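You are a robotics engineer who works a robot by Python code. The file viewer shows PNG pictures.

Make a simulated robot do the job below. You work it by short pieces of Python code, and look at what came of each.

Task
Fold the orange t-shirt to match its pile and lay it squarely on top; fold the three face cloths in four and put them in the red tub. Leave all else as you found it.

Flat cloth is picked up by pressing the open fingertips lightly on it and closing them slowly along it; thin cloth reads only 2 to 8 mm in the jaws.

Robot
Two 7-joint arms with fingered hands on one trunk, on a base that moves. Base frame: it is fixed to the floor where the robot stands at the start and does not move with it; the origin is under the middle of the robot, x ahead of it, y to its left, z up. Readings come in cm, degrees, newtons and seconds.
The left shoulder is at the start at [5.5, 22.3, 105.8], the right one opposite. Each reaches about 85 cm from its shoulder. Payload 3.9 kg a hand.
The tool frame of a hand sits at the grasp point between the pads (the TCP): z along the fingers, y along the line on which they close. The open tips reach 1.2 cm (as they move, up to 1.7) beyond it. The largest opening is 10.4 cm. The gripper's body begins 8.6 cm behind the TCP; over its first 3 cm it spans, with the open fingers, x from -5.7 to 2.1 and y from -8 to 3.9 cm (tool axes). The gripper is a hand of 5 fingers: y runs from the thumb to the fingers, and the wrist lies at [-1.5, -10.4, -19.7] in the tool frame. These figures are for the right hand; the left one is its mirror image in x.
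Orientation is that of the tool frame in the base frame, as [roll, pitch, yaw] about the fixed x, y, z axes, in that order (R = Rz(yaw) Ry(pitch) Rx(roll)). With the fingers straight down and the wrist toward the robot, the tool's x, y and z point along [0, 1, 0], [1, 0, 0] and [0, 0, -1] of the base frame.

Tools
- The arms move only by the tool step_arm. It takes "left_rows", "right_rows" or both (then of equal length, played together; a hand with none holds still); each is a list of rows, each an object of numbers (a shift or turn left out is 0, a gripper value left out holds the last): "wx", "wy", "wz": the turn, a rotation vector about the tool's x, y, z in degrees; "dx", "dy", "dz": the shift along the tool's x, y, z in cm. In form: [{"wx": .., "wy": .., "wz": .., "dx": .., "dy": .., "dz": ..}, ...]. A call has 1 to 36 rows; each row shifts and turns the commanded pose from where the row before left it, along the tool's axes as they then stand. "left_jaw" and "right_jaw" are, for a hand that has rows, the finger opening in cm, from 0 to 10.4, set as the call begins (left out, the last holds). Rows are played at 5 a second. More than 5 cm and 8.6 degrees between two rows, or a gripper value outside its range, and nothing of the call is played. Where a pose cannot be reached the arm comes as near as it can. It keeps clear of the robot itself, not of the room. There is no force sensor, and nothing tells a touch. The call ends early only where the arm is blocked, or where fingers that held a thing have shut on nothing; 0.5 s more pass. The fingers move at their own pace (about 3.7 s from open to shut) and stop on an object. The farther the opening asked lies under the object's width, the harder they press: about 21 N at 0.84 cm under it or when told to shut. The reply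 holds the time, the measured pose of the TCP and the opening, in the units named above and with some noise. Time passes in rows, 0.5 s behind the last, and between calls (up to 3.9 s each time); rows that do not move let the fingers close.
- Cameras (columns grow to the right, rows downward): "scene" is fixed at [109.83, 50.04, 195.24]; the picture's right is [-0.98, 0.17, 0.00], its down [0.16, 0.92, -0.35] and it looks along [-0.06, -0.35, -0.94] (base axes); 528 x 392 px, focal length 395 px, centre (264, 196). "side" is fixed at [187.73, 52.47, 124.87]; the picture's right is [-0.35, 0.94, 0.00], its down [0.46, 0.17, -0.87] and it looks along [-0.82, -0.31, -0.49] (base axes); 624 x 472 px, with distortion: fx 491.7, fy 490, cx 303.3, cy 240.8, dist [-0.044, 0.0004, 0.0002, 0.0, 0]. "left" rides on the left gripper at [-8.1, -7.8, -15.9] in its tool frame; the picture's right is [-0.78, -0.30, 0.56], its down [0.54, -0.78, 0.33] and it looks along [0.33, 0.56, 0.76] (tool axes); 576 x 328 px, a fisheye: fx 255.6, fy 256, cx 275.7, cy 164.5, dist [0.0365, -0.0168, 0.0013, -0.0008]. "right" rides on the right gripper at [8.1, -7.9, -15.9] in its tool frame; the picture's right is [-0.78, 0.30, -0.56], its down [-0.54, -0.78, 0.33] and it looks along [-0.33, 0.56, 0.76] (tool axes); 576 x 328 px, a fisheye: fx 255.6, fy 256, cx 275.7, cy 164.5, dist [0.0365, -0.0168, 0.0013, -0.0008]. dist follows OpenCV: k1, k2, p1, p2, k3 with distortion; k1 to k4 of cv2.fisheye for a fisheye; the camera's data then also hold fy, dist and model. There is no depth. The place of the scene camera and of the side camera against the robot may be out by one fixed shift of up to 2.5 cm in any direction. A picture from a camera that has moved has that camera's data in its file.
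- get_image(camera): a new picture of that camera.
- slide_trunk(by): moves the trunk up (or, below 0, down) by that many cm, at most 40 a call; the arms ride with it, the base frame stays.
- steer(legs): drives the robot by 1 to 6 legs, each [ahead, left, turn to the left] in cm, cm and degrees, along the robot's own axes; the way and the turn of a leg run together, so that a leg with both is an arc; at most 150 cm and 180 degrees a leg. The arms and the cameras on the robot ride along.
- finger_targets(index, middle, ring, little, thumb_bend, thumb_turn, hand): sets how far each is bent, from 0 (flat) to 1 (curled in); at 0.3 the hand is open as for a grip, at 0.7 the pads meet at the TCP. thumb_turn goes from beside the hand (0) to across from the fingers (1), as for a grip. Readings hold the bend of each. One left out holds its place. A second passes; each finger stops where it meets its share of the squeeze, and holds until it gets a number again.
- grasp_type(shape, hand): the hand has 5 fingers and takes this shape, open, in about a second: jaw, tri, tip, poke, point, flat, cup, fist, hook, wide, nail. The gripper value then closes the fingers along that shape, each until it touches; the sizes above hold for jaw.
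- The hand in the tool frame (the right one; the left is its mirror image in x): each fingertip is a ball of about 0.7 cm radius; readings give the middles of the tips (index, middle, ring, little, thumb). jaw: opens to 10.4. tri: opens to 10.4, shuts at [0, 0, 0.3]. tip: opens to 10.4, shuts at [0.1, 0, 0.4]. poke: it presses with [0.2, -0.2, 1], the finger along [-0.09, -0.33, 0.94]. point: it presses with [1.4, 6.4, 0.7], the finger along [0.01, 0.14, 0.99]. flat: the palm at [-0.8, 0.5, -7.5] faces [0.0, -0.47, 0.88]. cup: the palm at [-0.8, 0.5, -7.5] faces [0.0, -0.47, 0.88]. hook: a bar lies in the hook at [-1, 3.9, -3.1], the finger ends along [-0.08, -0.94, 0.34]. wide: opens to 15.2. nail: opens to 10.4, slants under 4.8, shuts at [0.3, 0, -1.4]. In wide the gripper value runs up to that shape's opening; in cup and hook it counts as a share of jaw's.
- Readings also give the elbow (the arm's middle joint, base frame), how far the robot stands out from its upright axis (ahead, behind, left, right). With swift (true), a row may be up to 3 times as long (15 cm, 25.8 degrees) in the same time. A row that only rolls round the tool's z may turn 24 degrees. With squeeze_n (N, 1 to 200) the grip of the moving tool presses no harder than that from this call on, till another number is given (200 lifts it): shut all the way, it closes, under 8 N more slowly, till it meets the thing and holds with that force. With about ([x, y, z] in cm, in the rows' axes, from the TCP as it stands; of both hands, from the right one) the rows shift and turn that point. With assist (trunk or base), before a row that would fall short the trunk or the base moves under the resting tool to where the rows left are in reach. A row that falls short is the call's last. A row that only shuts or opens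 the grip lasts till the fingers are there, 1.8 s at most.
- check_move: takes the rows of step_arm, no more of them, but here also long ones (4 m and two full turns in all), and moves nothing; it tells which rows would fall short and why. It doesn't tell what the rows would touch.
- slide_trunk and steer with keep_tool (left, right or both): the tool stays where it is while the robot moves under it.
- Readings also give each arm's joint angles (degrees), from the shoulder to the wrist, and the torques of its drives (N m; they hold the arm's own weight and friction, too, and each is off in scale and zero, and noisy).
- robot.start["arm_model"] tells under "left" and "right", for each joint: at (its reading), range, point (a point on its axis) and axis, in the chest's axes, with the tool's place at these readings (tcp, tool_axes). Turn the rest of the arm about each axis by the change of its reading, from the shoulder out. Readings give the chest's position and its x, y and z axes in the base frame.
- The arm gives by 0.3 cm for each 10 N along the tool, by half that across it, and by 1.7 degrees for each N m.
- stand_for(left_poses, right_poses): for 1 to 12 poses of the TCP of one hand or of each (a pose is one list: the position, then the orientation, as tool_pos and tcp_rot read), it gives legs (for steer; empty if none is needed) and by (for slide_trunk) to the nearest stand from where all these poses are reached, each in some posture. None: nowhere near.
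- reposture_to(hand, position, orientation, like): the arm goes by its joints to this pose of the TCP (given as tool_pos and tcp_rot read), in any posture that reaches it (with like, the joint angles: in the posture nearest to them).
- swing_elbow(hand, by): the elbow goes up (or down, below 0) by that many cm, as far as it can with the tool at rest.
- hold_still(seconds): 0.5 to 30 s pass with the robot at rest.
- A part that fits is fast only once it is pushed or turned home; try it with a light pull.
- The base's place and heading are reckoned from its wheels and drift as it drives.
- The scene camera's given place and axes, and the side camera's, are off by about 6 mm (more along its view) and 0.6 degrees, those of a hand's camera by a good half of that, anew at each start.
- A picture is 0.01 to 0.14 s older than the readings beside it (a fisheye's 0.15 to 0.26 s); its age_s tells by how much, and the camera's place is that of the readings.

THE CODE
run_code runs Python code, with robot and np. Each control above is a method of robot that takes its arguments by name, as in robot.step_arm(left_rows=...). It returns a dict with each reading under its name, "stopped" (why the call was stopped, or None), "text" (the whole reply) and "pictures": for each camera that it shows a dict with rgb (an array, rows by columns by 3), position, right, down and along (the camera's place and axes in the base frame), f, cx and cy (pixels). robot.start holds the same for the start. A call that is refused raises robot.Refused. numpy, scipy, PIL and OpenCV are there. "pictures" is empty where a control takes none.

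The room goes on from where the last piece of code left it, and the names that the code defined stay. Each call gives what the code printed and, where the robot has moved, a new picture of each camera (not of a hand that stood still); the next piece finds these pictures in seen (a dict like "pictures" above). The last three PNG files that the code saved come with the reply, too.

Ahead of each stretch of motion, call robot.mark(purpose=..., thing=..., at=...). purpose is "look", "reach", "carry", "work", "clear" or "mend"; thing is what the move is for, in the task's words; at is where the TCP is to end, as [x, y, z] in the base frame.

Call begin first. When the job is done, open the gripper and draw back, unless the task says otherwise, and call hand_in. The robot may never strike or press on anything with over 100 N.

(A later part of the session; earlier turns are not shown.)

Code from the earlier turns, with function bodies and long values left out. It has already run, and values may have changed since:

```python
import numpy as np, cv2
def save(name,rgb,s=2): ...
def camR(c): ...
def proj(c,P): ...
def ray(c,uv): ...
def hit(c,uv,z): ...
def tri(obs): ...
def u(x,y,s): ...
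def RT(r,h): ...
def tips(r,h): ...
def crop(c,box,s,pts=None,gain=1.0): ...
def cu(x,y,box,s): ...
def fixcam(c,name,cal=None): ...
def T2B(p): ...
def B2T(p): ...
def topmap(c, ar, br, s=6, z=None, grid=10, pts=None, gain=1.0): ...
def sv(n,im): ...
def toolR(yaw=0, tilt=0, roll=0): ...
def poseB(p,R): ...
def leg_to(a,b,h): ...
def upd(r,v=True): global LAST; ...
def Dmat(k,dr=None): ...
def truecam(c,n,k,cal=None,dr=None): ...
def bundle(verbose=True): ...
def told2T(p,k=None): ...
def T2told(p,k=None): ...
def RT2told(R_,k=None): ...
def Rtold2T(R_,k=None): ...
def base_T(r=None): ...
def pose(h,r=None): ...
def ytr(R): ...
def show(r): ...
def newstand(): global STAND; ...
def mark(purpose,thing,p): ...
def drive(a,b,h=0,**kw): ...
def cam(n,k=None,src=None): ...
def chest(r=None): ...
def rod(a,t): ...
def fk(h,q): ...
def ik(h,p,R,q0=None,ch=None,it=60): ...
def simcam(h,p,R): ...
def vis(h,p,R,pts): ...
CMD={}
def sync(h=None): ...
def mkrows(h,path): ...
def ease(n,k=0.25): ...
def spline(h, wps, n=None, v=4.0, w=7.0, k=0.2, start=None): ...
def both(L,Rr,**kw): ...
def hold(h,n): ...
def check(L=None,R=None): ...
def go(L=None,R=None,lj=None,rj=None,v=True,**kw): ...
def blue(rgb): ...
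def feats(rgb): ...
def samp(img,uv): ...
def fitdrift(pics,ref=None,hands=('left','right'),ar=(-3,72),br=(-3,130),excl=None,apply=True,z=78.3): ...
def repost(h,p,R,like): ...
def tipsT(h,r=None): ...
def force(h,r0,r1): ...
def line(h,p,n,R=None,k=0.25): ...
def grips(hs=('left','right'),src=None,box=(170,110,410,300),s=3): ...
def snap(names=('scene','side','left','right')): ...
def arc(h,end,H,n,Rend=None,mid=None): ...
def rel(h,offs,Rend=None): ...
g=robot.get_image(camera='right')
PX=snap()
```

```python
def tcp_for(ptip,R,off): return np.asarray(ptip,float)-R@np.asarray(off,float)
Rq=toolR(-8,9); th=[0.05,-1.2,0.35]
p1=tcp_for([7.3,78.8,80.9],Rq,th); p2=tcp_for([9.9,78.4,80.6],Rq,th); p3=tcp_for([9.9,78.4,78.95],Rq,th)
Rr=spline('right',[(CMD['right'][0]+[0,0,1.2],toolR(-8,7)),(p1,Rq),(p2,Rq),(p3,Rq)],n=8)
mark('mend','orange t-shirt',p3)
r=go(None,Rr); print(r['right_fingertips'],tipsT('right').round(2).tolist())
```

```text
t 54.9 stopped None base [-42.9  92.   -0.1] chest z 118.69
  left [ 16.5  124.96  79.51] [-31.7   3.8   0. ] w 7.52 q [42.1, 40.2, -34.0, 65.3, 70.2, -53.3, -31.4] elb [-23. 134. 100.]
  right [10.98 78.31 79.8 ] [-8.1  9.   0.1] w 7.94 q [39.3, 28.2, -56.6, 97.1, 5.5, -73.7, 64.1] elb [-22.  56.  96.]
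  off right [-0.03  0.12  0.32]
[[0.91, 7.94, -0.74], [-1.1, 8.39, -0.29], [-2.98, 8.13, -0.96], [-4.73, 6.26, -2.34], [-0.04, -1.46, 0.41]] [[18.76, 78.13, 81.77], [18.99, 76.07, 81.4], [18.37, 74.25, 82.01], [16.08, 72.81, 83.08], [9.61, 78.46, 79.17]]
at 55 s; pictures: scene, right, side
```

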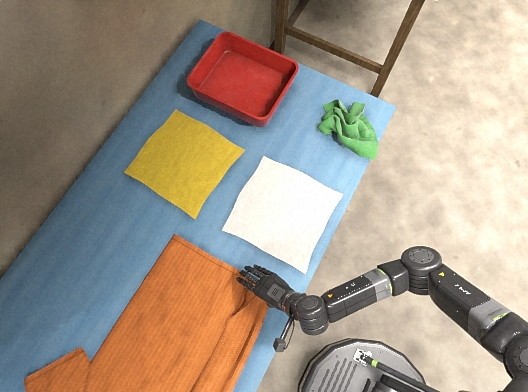

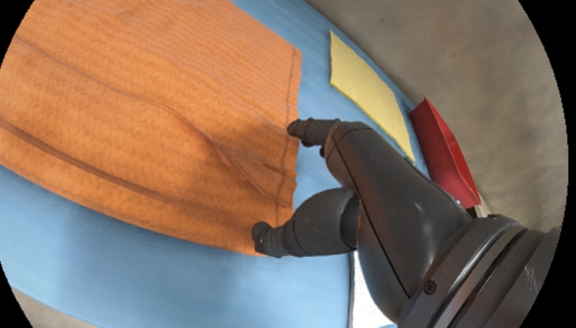

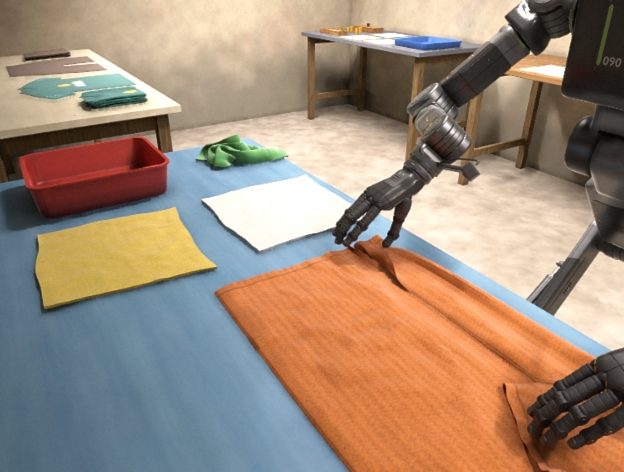

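```python
r=go(None,line('right',CMD['right'][0]+[-3.7,0.2,0.05],6)); print(tipsT('right').round(2).tolist())
PX=snap()
sv('b.png',topmap(cam('right',src=PX),(-3,47),(68,112),20,z=78.6,grid=5))
sv('c.png',topmap(cam('scene',src=PX),(-10,60),(60,140),12,z=78.6,grid=5))
```

```text
t 56.7 stopped None base [-42.9  92.   -0.1] chest z 118.72
  left [ 16.53 124.95  79.5 ] [-31.7   3.7   0. ] w 7.54 q [42.1, 40.2, -34.0, 65.3, 70.2, -53.3, -31.4] elb [-23. 134. 100.]
  right [ 7.36 78.54 79.71] [-8.2  9.   0.2] w 7.66 q [36.0, 30.7, -57.7, 104.6, 3.1, -77.4, 67.1] elb [-24.  54.  95.]
[[15.13, 78.34, 81.69], [15.36, 76.28, 81.31], [14.73, 74.46, 81.92], [12.59, 73.0, 83.07], [6.33, 78.68, 79.27]]
at 57 s; pictures: scene, right, side, b.png, c.png
```

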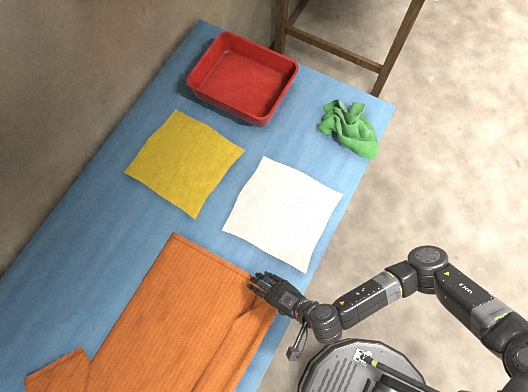

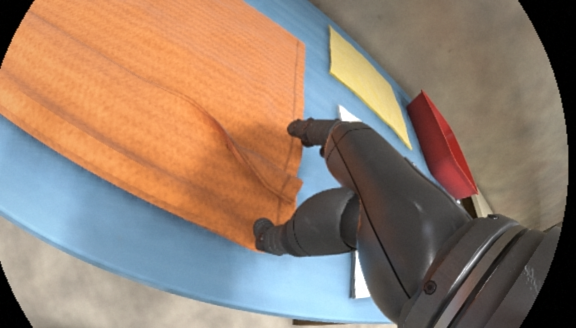

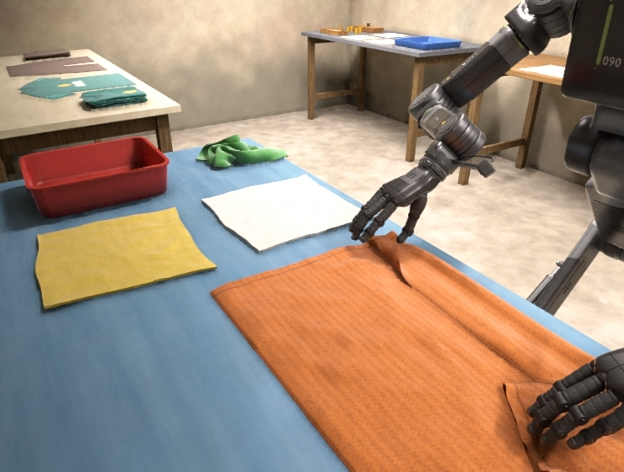

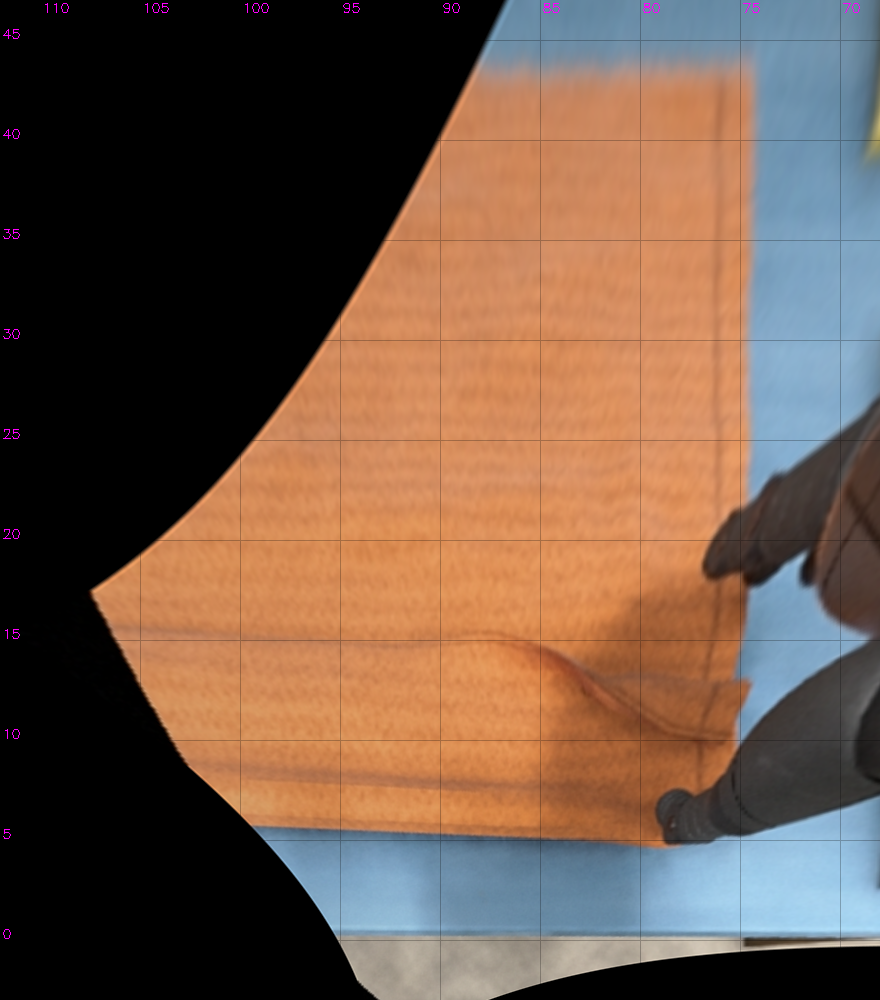

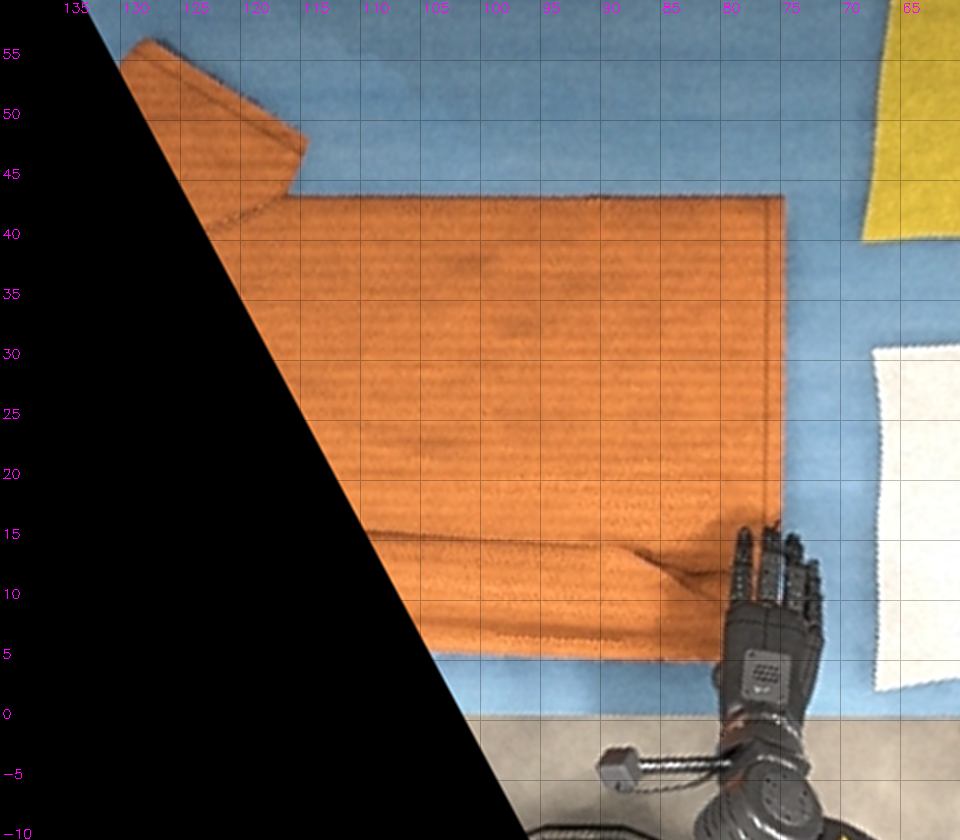

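```python
mark('reach','orange t-shirt',[54,127.3,85])
pl=CMD['left'][0]; pr=CMD['right'][0]
L,Rr=both([(pl+[0.2,0,2.5],CMD['left'][1]),([24.5,127.2,87],toolR())],[(pr+[0.1,0,2.5],CMD['right'][1]),([12,77.7,87],toolR())],v=3,w=6)
r=go(L,Rr,3.0,3.0)
r=drive(-14,92,0); sync()
PX=snap(); fitdrift(PX)
sv('a.png',np.hstack([topmap(cam('left',src=PX),(30,70),(108,144),20,z=78.3,grid=5,pts=tipsT('left')),topmap(cam('right',src=PX),(20,60),(64,100),20,z=78.3,grid=5,pts=tipsT('right'))]))
sv('c.png',topmap(cam('scene',src=PX),(-10,60),(60,140),12,z=78.4,grid=5))
```

```text
t 58.8 stopped None base [-42.9  92.   -0.1] chest z 118.74
  left [ 24.49 127.1   86.99] [-0.2 -0.1  0. ] w 2.97 q [58.3, 32.1, -37.1, 54.6, 43.6, -60.7, 7.2] elb [-16. 130. 104.]
  right [12.01 77.78 87.03] [ 0.1 -0.   0.2] w 2.85 q [49.5, 30.2, -52.2, 97.7, 27.3, -80.5, 48.9] elb [-19.  55. 100.]
t 61.7 stopped None base [-14.3  91.8  -0. ] chest z 118.74
  left [ 52.86 127.11  87.01] [-0.1 -0.1  0. ] w 2.99 q [58.3, 32.1, -37.1, 54.7, 43.6, -60.6, 7.2] elb [ 12. 130. 104.]
  right [40.41 77.76 87.02] [0.2 0.1 0.2] w 2.92 q [49.5, 30.2, -52.3, 97.9, 27.2, -80.5, 49.0] elb [ 10.  54. 100.]
drift [1.43 0.32 0.76] -> [1.55 0.26 0.83] {'left': 0, 'right': 49} rms 0.006
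at 62 s; pictures: scene, right, left, side, a.png, c.png
```

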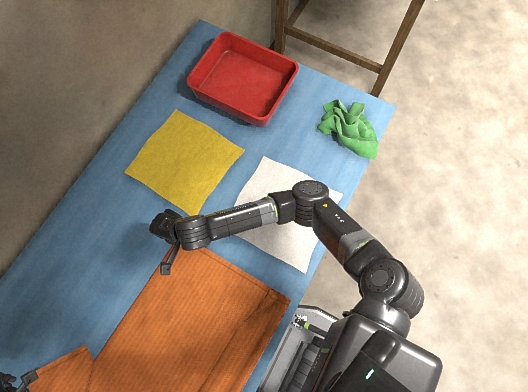

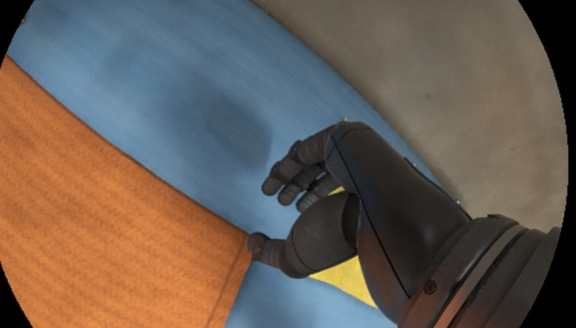

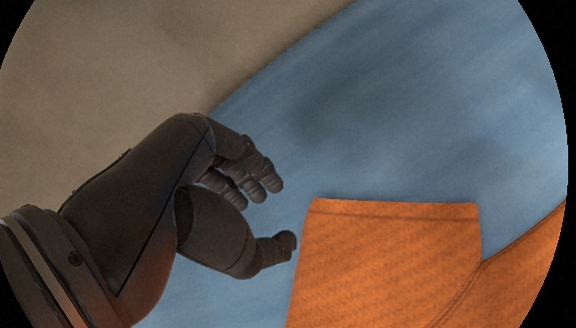

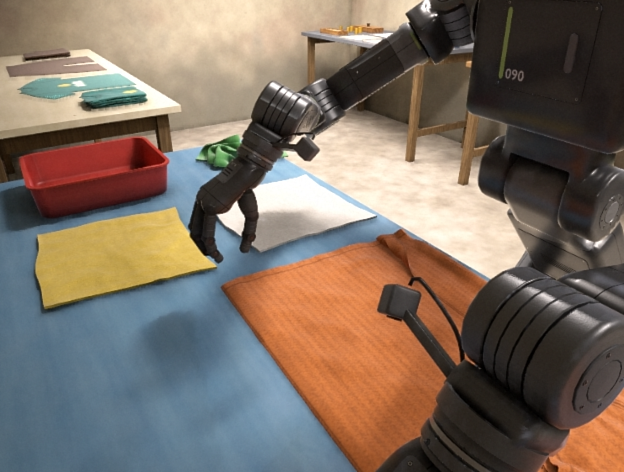

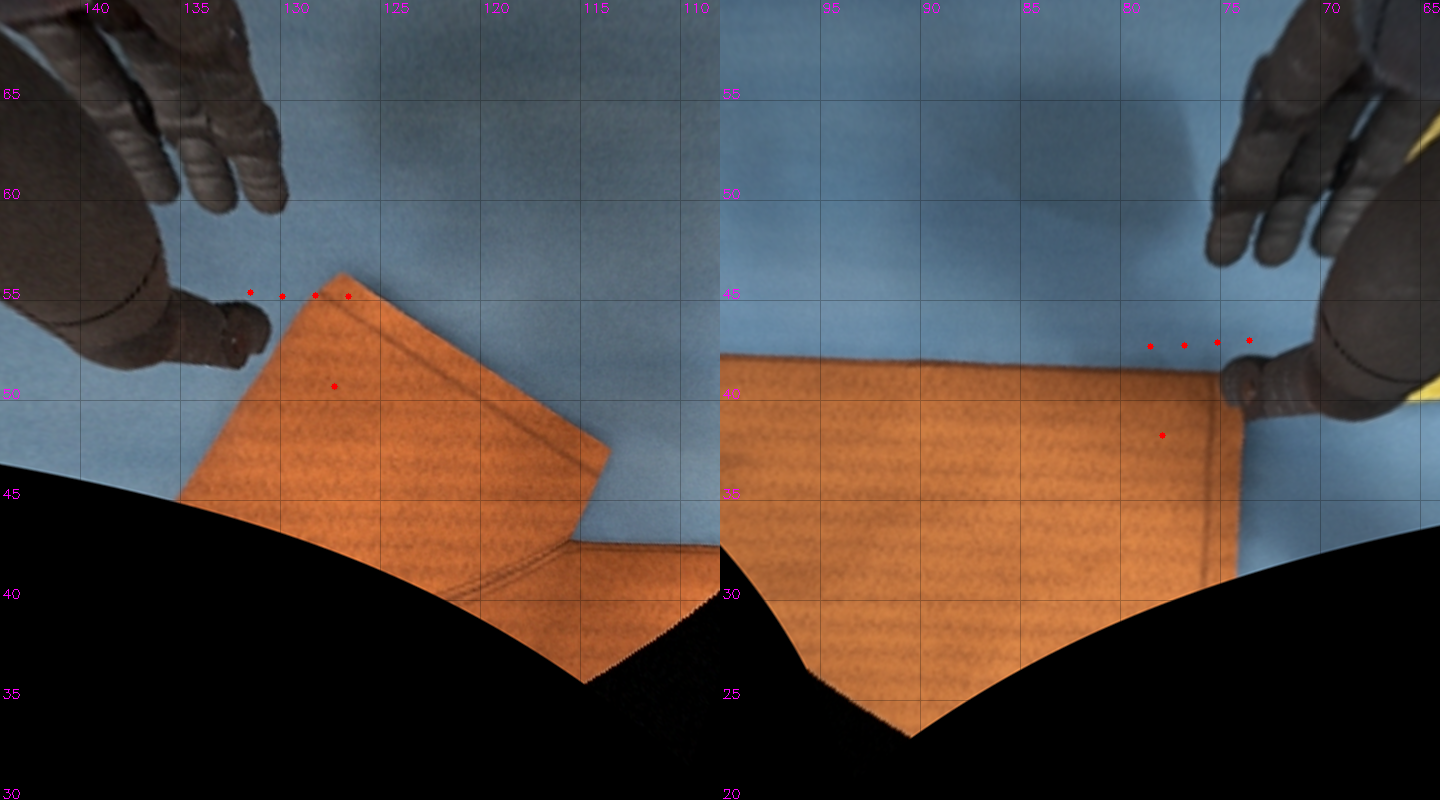

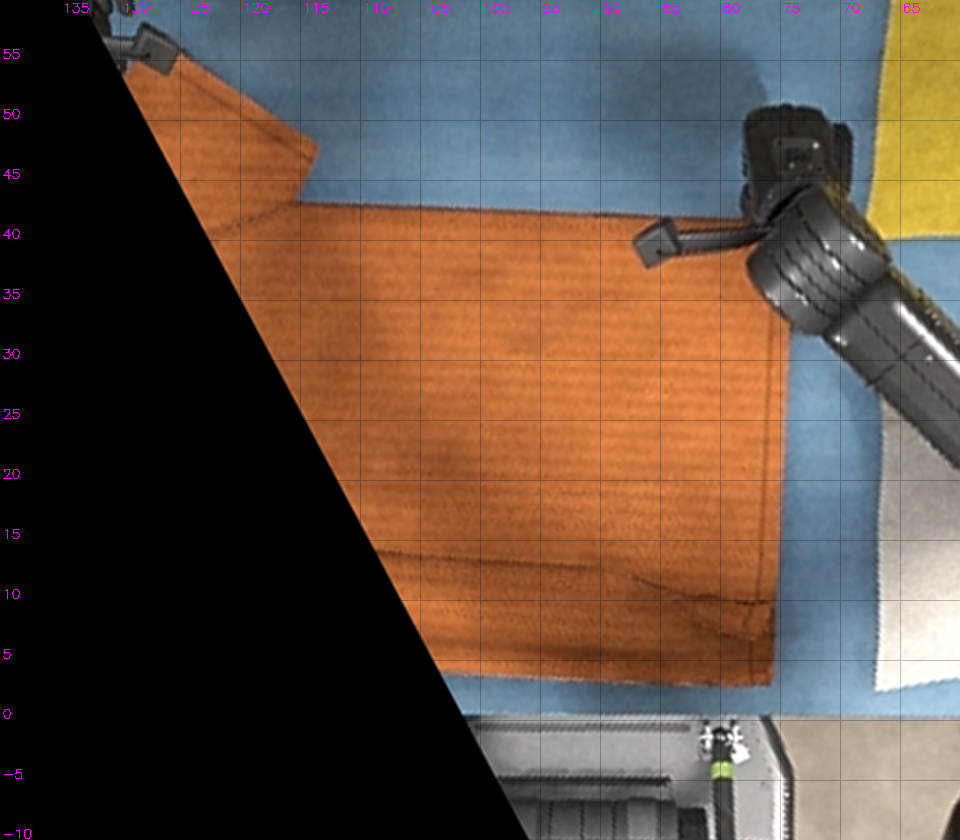

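```python
Ry=toolR(-2.3)
gl=np.array([53.0,126.8,79.0]); gr=np.array([38.95,76.9,79.0])
L,Rr=both([(gl+[0,0,2],Ry),(gl,Ry)],[(gr+[0,0,2],Ry),(gr,Ry)],v=1.6,w=6)
c=check(L,Rr); print(len(L),c[:60])
mark('reach','orange t-shirt',gl)
r=go(L,Rr)
for h in('left','right'): print(tipsT(h).round(2).tolist())
mark('work','orange t-shirt',gl+[0,0,3])
r=go(hold('left',5),hold('right',5),0,0)
for h in('left','right'): print(r[h+'_fingertips'])
r=go(line('left',gl+[-.6,0,3],3),line('right',gr+[-.8,0,2.6],3))
PX=snap(); sv('a.png',grips(src=PX))
sv('c.png',topmap(cam('scene',src=PX),(-10,60),(60,140),12,z=78.4,grid=5))
```

```text
7 every row is in reach
left fingertips at the last pose, as n
t 63.5 stopped None base [-14.2  91.8   0. ] chest z 118.75
  left [ 53.08 126.79  79.32] [-2.1  0.5  0. ] w 3.01 q [55.1, 27.4, -36.8, 43.2, 44.9, -49.1, -0.5] elb [ 12. 128. 102.]
  right [39.   76.88 79.31] [-2.1  0.1  0.2] w 2.97 q [41.3, 30.4, -53.9, 94.5, 19.8, -72.4, 52.7] elb [ 7. 54. 97.]
  off left [ 0.08 -0.01  0.32]
  off right [ 0.05 -0.02  0.31]
[[55.29, 126.1, 78.89], [55.39, 127.75, 78.91], [55.42, 129.4, 79.26], [55.63, 130.96, 80.53], [50.82, 126.91, 79.01]]
[[41.14, 77.44, 78.89], [41.12, 75.73, 78.97], [41.22, 74.05, 79.33], [41.25, 72.47, 80.52], [36.67, 77.0, 79.0]]
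t 66.3 stopped None base [-14.2  91.8   0. ] chest z 118.74
  left [ 53.06 126.9   79.29] [-2.1  0.4  0.1] w 0.0 q [55.1, 27.4, -36.8, 43.1, 44.8, -49.2, -0.5] elb [ 12. 128. 102.]
  right [38.95 76.95 79.25] [-2.1  0.1  0.2] w 0.0 q [41.2, 30.4, -54.0, 94.5, 19.8, -72.4, 52.7] elb [ 7. 54. 97.]
  off left [0.06 0.1  0.29]
[[-0.54, 0.36, 0.38], [0.87, -0.09, 0.33], [2.74, 0.05, 0.14], [4.17, 0.19, -1.2], [0.19, -0.64, 0.35]]
[[0.72, 0.26, 0.4], [-1.16, 0.08, 0.18], [-2.69, -0.02, -0.02], [-4.19, 0.2, -1.16], [0.0, -1.03, 0.24]]
t 67.4 stopped None base [-14.2  91.8   0. ] chest z 118.74
  left [ 52.44 126.85  81.94] [-2.1  0.1  0.1] w 0.0 q [54.3, 30.4, -36.4, 51.1, 43.9, -54.4, 3.3] elb [ 12. 130. 102.]
  right [38.18 76.86 81.57] [-2.1 -0.1  0.2] w 0.0 q [41.9, 31.7, -52.9, 99.2, 21.1, -76.6, 52.9] elb [ 7. 54. 98.]
at 68 s; pictures: scene, right, left, side, a.png, c.png
```

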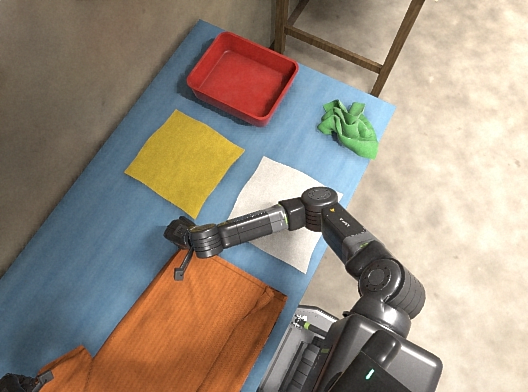

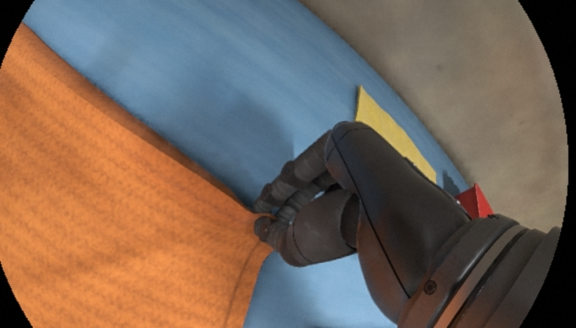

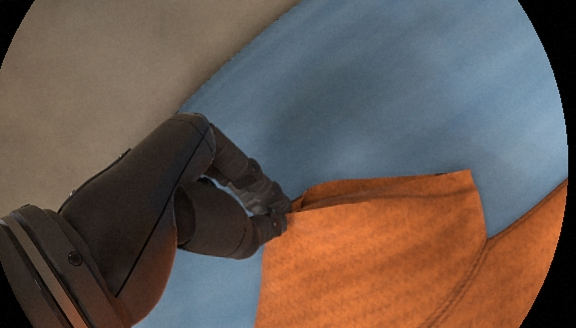

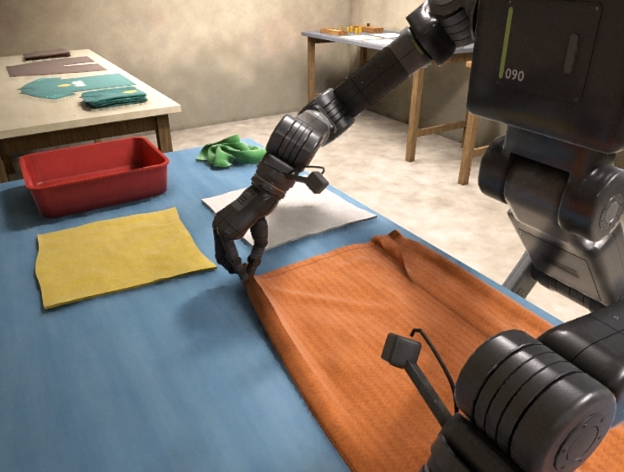

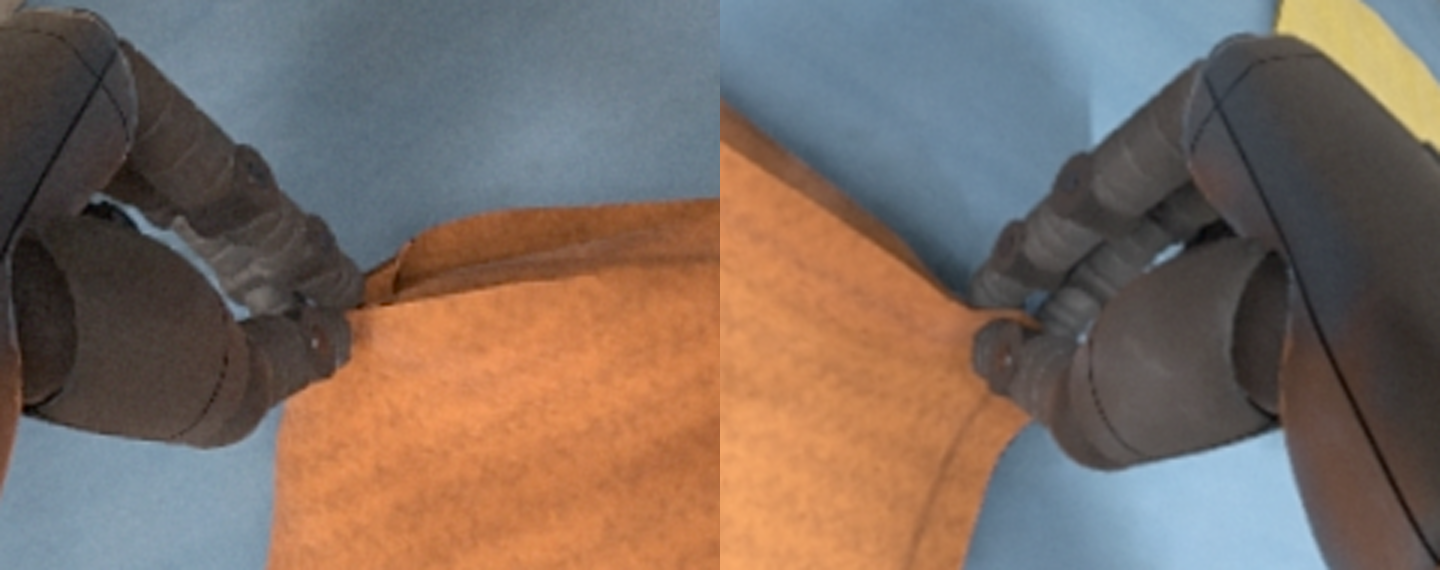

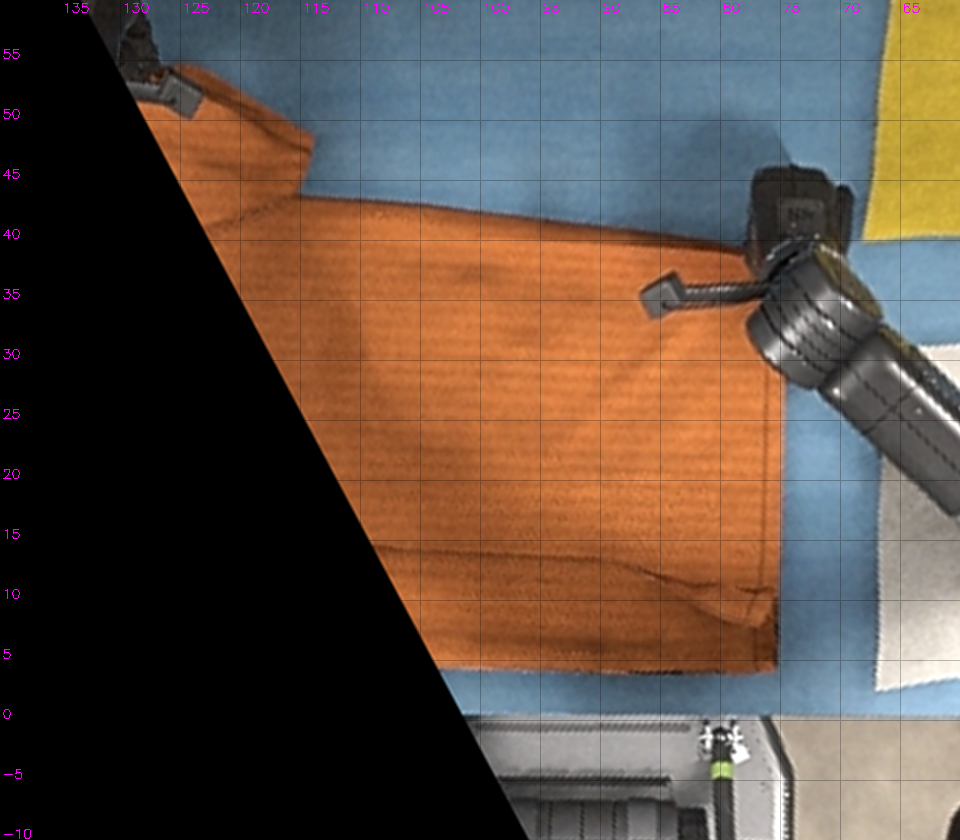

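```python
L=arc('left',[13.6,127.4,81.0],94,18,toolR(-1,18)); Rr=arc('right',[25.6,77.3,80.7],85.3,18,toolR(-1,18))
c=check(L,Rr); print(c[:200])
mark('work','orange t-shirt',[13.6,127.4,81])
if c.startswith('every'): r=go(L,Rr)
PX=snap()
sv('b.png',topmap(cam('scene',src=PX),(-10,60),(60,140),12,z=78.6,grid=5))
sv('a.png',np.hstack([topmap(cam('left',src=PX),(-10,60),(100,160),12,z=78.8,grid=5),topmap(cam('right',src=PX),(-10,60),(65,125),12,z=78.8,grid=5)]))
```

```text
every row is in reach
left fingertips at the last pose, as now bent (base frame): [[137.3, 73.2, 80.6], [137.9, 74.6, 80.6], [139.2, 76.1, 80.8], [139.9, 77.3, 82.1], [137.0, 74.5, 80.4]]
right finger
t 72.2 stopped None base [-14.2  91.8   0. ] chest z 118.72
  left [ 13.68 127.42  80.92] [-1.2 17.8  0.2] w 0.0 q [5.9, 94.1, -70.2, 133.8, -43.0, -48.8, 121.8] elb [-12. 147. 119.]
  right [25.64 77.34 80.68] [-1.1 18.2  0. ] w 0.0 q [21.0, 42.8, -61.0, 126.2, -15.0, -75.3, 73.2] elb [-3. 49. 95.]
at 73 s; pictures: scene, right, left, side, b.png, a.png
```

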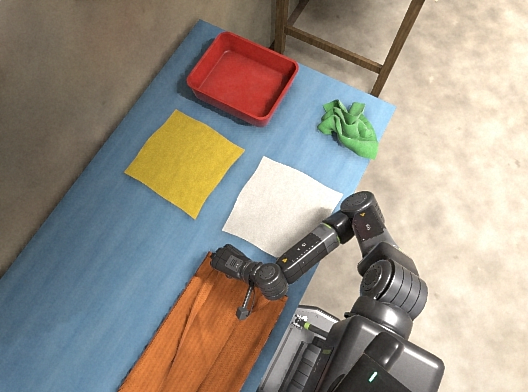

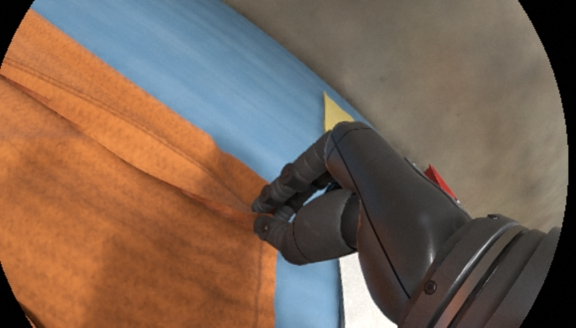

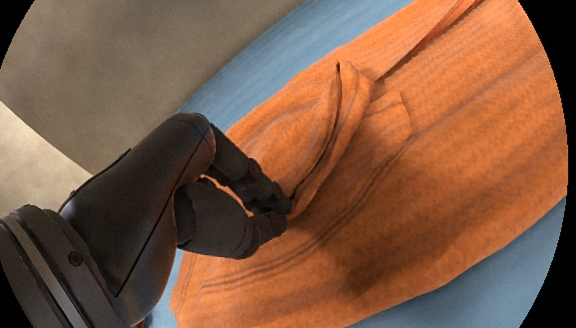

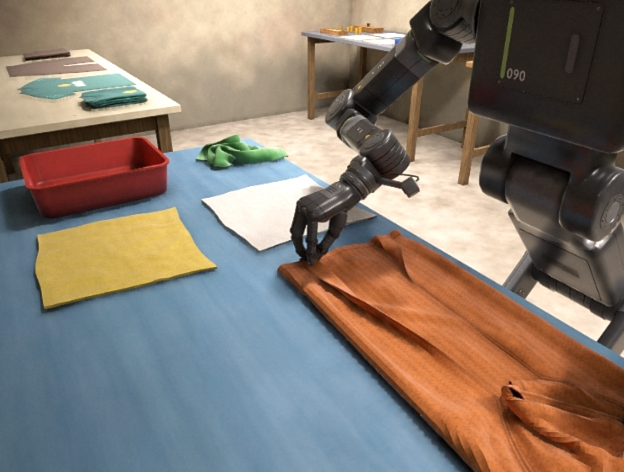

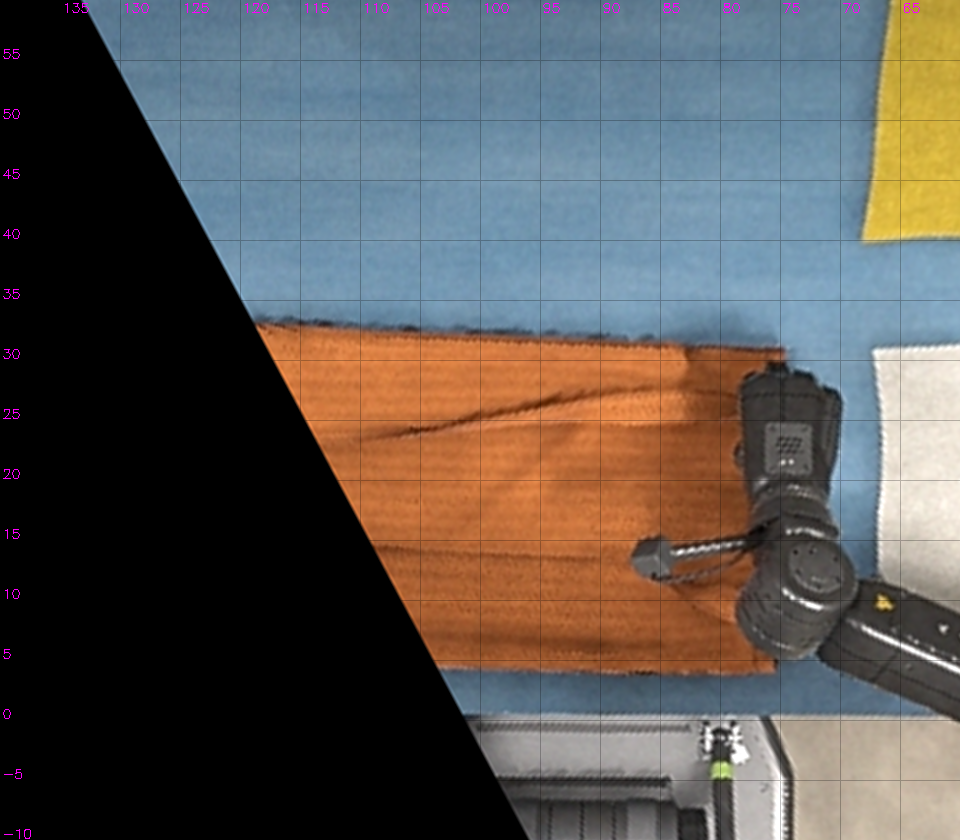

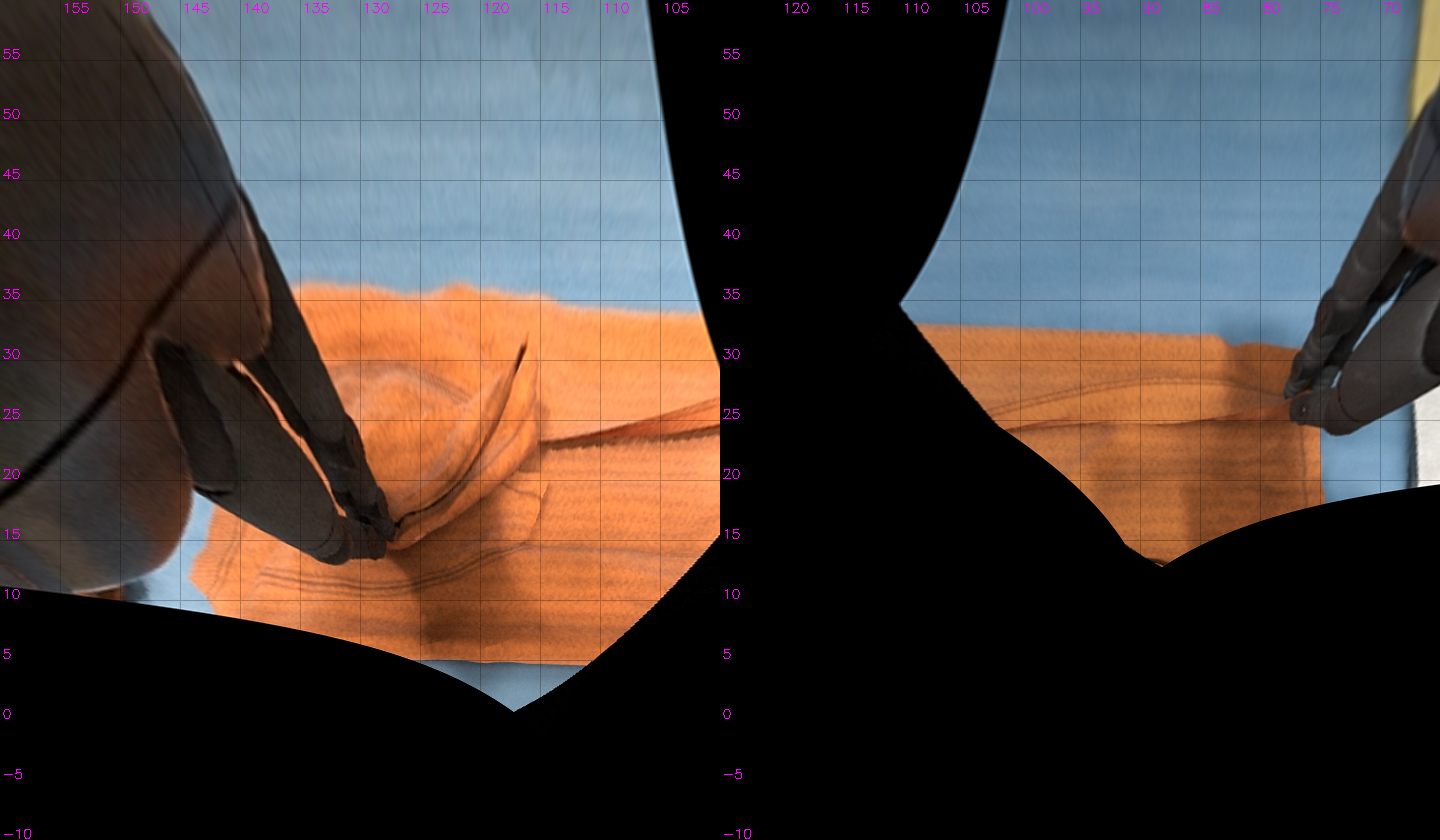

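```python
L=line('left',[11.1,127.8,80.9],4,toolR(-1,4)); Rr=line('right',[25.7,77.3,80.5],4,toolR(-1,4))
c=check(L,Rr); print(c[:100])
if c.startswith('every'): r=go(L,Rr)
PX=snap()
sv('b.png',topmap(cam('scene',src=PX),(-10,60),(60,140),12,z=78.6,grid=5))
sv('a.png',crop(PX['side'],(420,330,624,472),6,None,1.2))
save('c.png',PX['left']['rgb'],2.5)
```

```text
every row is in reach
left fingertips at the last pose, as now bent (base frame): [[135.5, 75.2, 80.
t 74.5 stopped None base [-14.2  91.8   0. ] chest z 118.75
  left [ 11.26 127.81  80.78] [-1.2  4.   0.1] w 0.0 q [6.1, 98.7, -64.4, 136.8, -17.4, -40.5, 106.2] elb [-12. 147. 122.]
  right [25.75 77.35 80.5 ] [-1.1  4.2  0. ] w 0.0 q [28.3, 41.2, -58.1, 123.9, 6.9, -81.7, 66.1] elb [-0. 49. 96.]
at 75 s; pictures: scene, right, left, side, b.png, a.png, c.png
```

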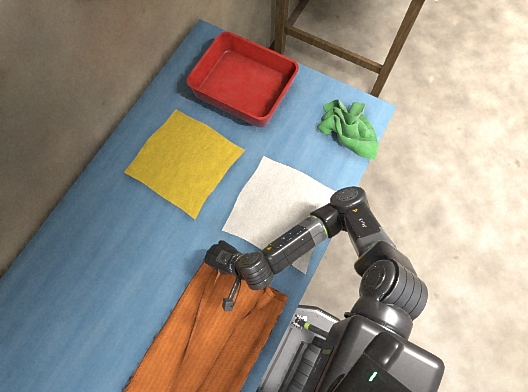

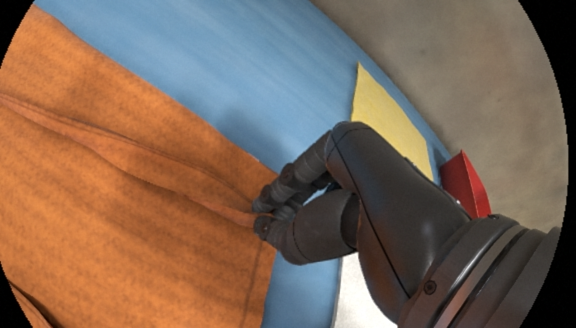

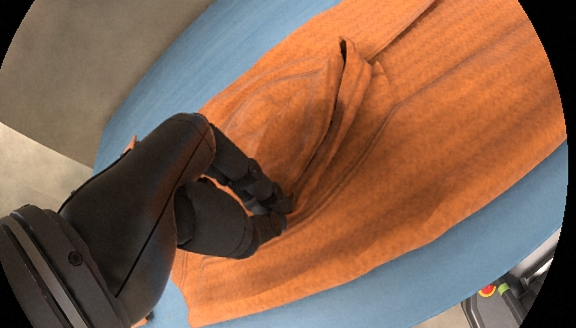

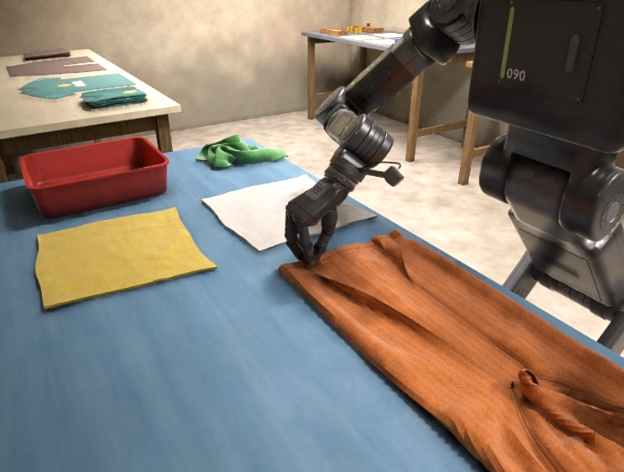

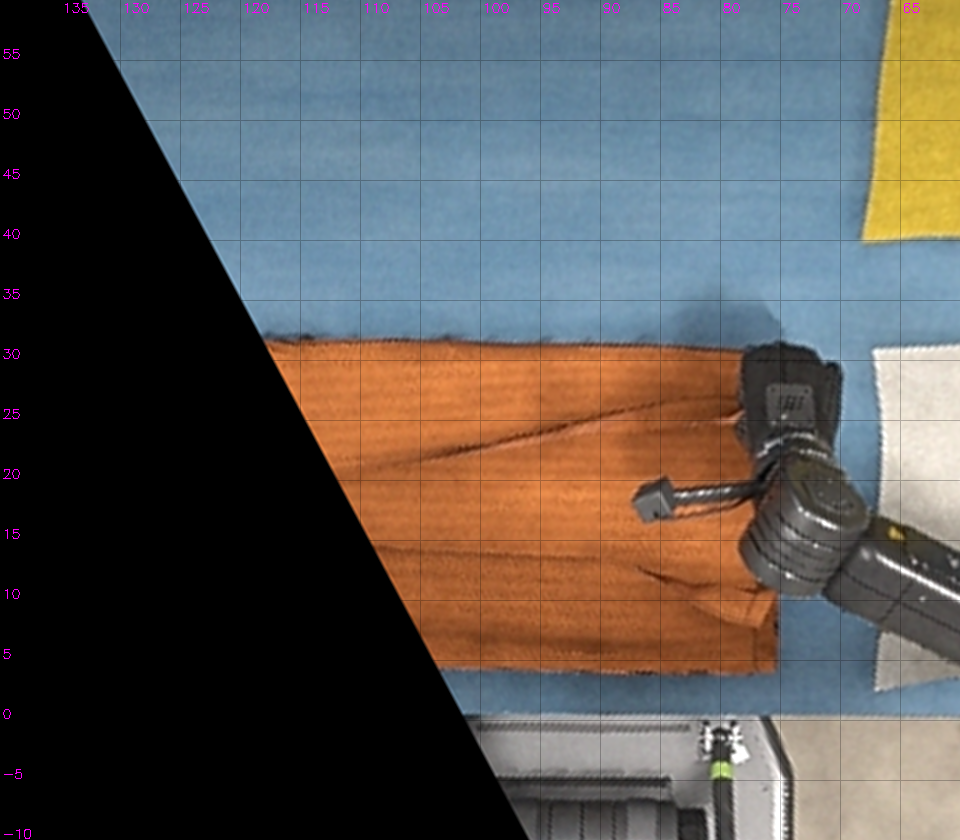

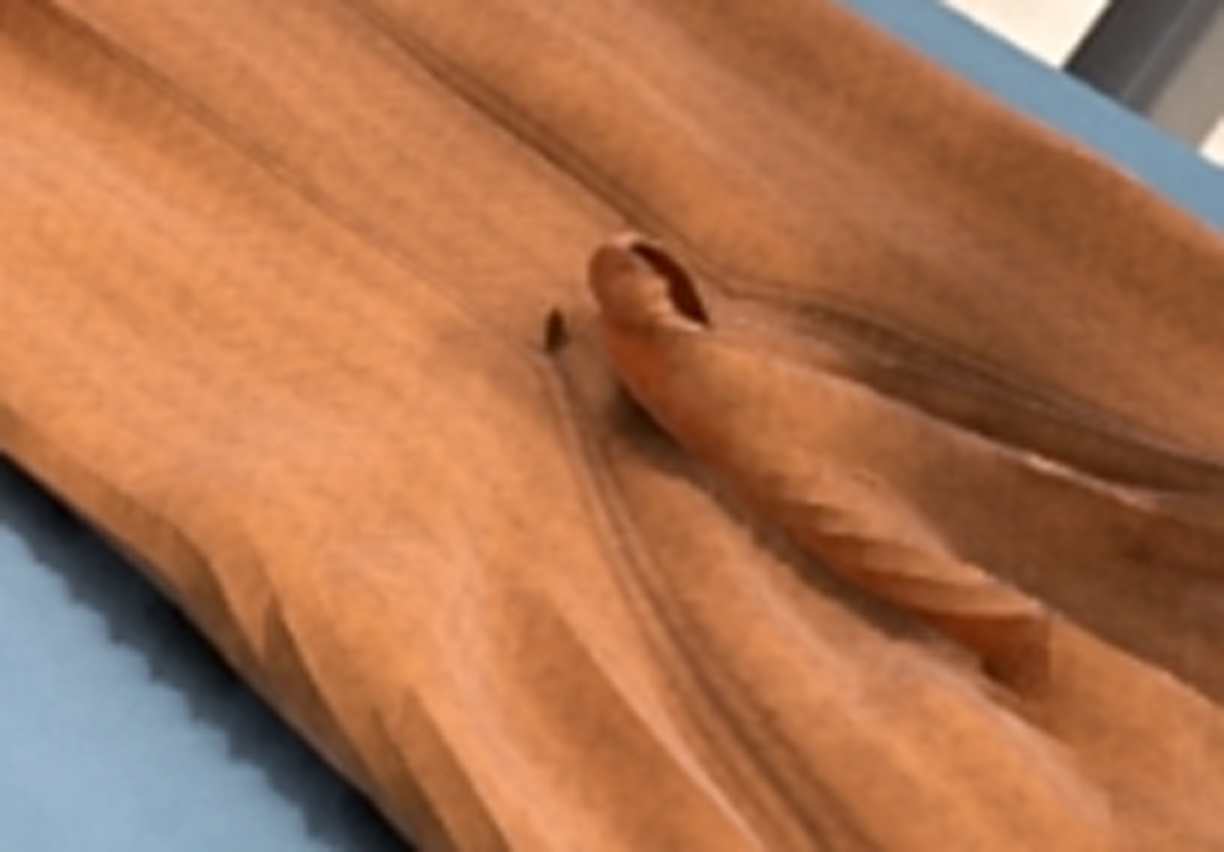

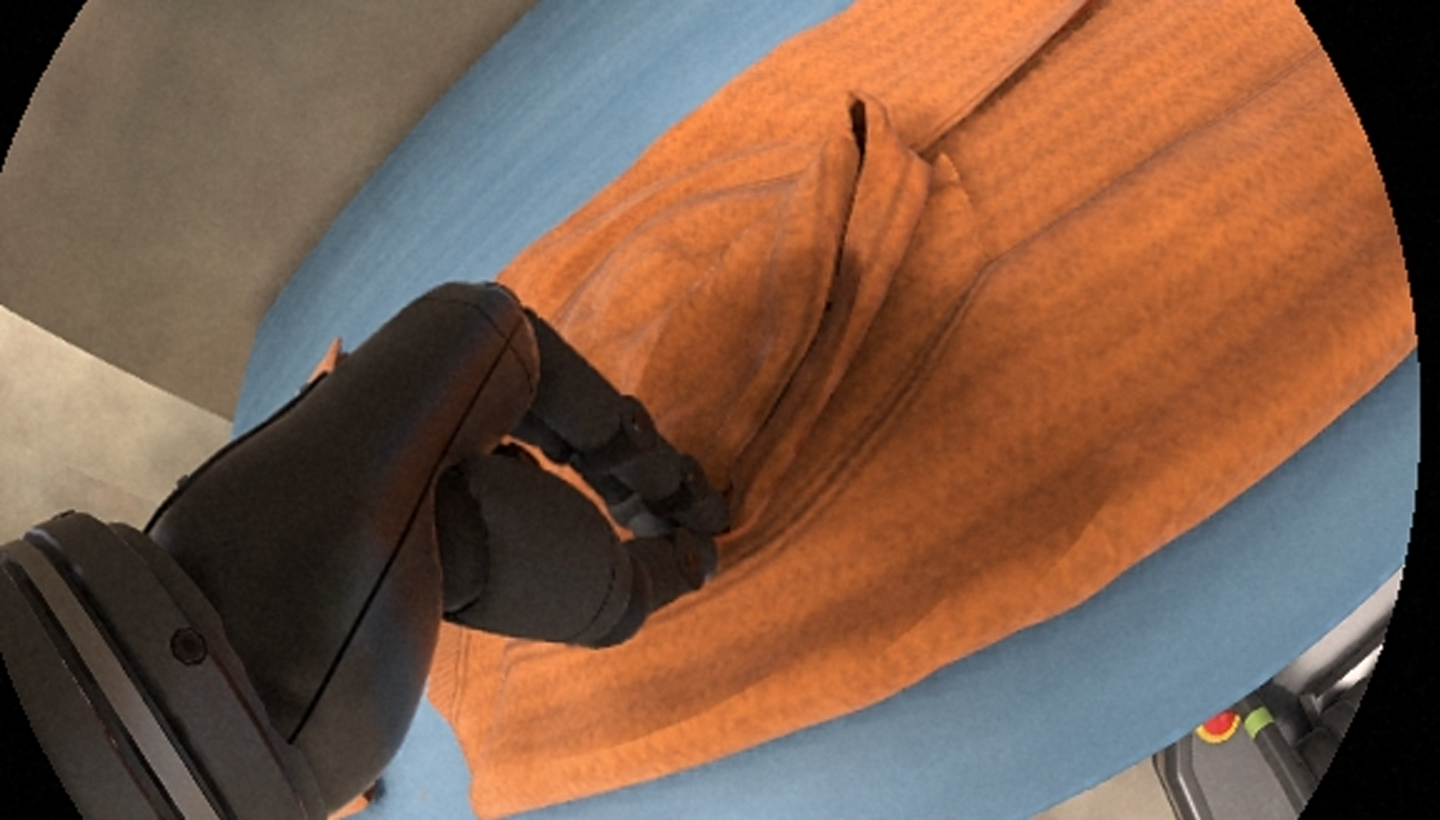

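```python
mark('clear','orange t-shirt',[14,126,88])
offl=[[0,0,0],[0,0,0],[0,0,.1],[0,0,.3],[0,0,.6],[0,0,1.0],[.2,0,1.6],[.6,0,2.4],[1.2,0,3.3],[2,0,4.2],[2.8,0,5.0],[3.6,0,5.6],[4.4,0,6.2],[5,0,6.6],[5.5,0,7]]
offr=[[0,0,0],[0,0,0],[0,0,0],[0,0,-.1],[-.1,0,-.4],[-.6,0,-.6],[-1.5,0,-.65],[-2.6,0,-.65],[-3.8,0,-.65],[-5,0,-.65],[-6.2,0,-.5],[-7.2,0,.3],[-7.8,0,2],[-8,0,4.5],[-8,0,7]]
L=rel('left',offl,toolR(-1,0)); Rr=[(p,toolR(-1,4-4*min(1,i/4))) for i,(p,_) in enumerate(rel('right',offr))]
c=check(L,Rr); print(c[:200])
if c.startswith('every'): r=go(L,Rr,2.5,2.5)
PX=snap()
sv('b.png',topmap(cam('scene',src=PX),(-10,60),(60,140),12,z=78.6,grid=5))
sv('a.png',crop(PX['side'],(264,212,624,472),4,None,1.2))
sv('c.png',np.hstack([topmap(cam('left',src=PX),(-5,45),(105,150),16,z=79,grid=5),topmap(cam('right',src=PX),(-5,45),(70,115),16,z=78.8,grid=5)]))
```

```text
every row is in reach
left fingertips at the last pose, as now bent (base frame): [[139.8, 71.7, 87.4], [140.5, 73.1, 87.4], [141.7, 74.5, 87.7], [142.8, 75.5, 89.0], [139.5, 73.0, 87.5]]
right finger
t 79.1 stopped None base [-14.2  91.8   0. ] chest z 118.71
  left [ 16.71 127.8   87.8 ] [-1.2  0.2 -0.3] w 2.21 q [2.3, 105.7, -38.9, 137.7, 22.2, -36.1, 83.7] elb [-11. 146. 126.]
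  right [17.7  77.32 87.48] [-1.1  0.3  0.1] w 2.6 q [28.2, 42.9, -54.7, 143.6, 13.6, -101.5, 67.7] elb [-0. 49. 97.]
at 79 s; pictures: scene, right, left, side, b.png, a.png, c.png
```

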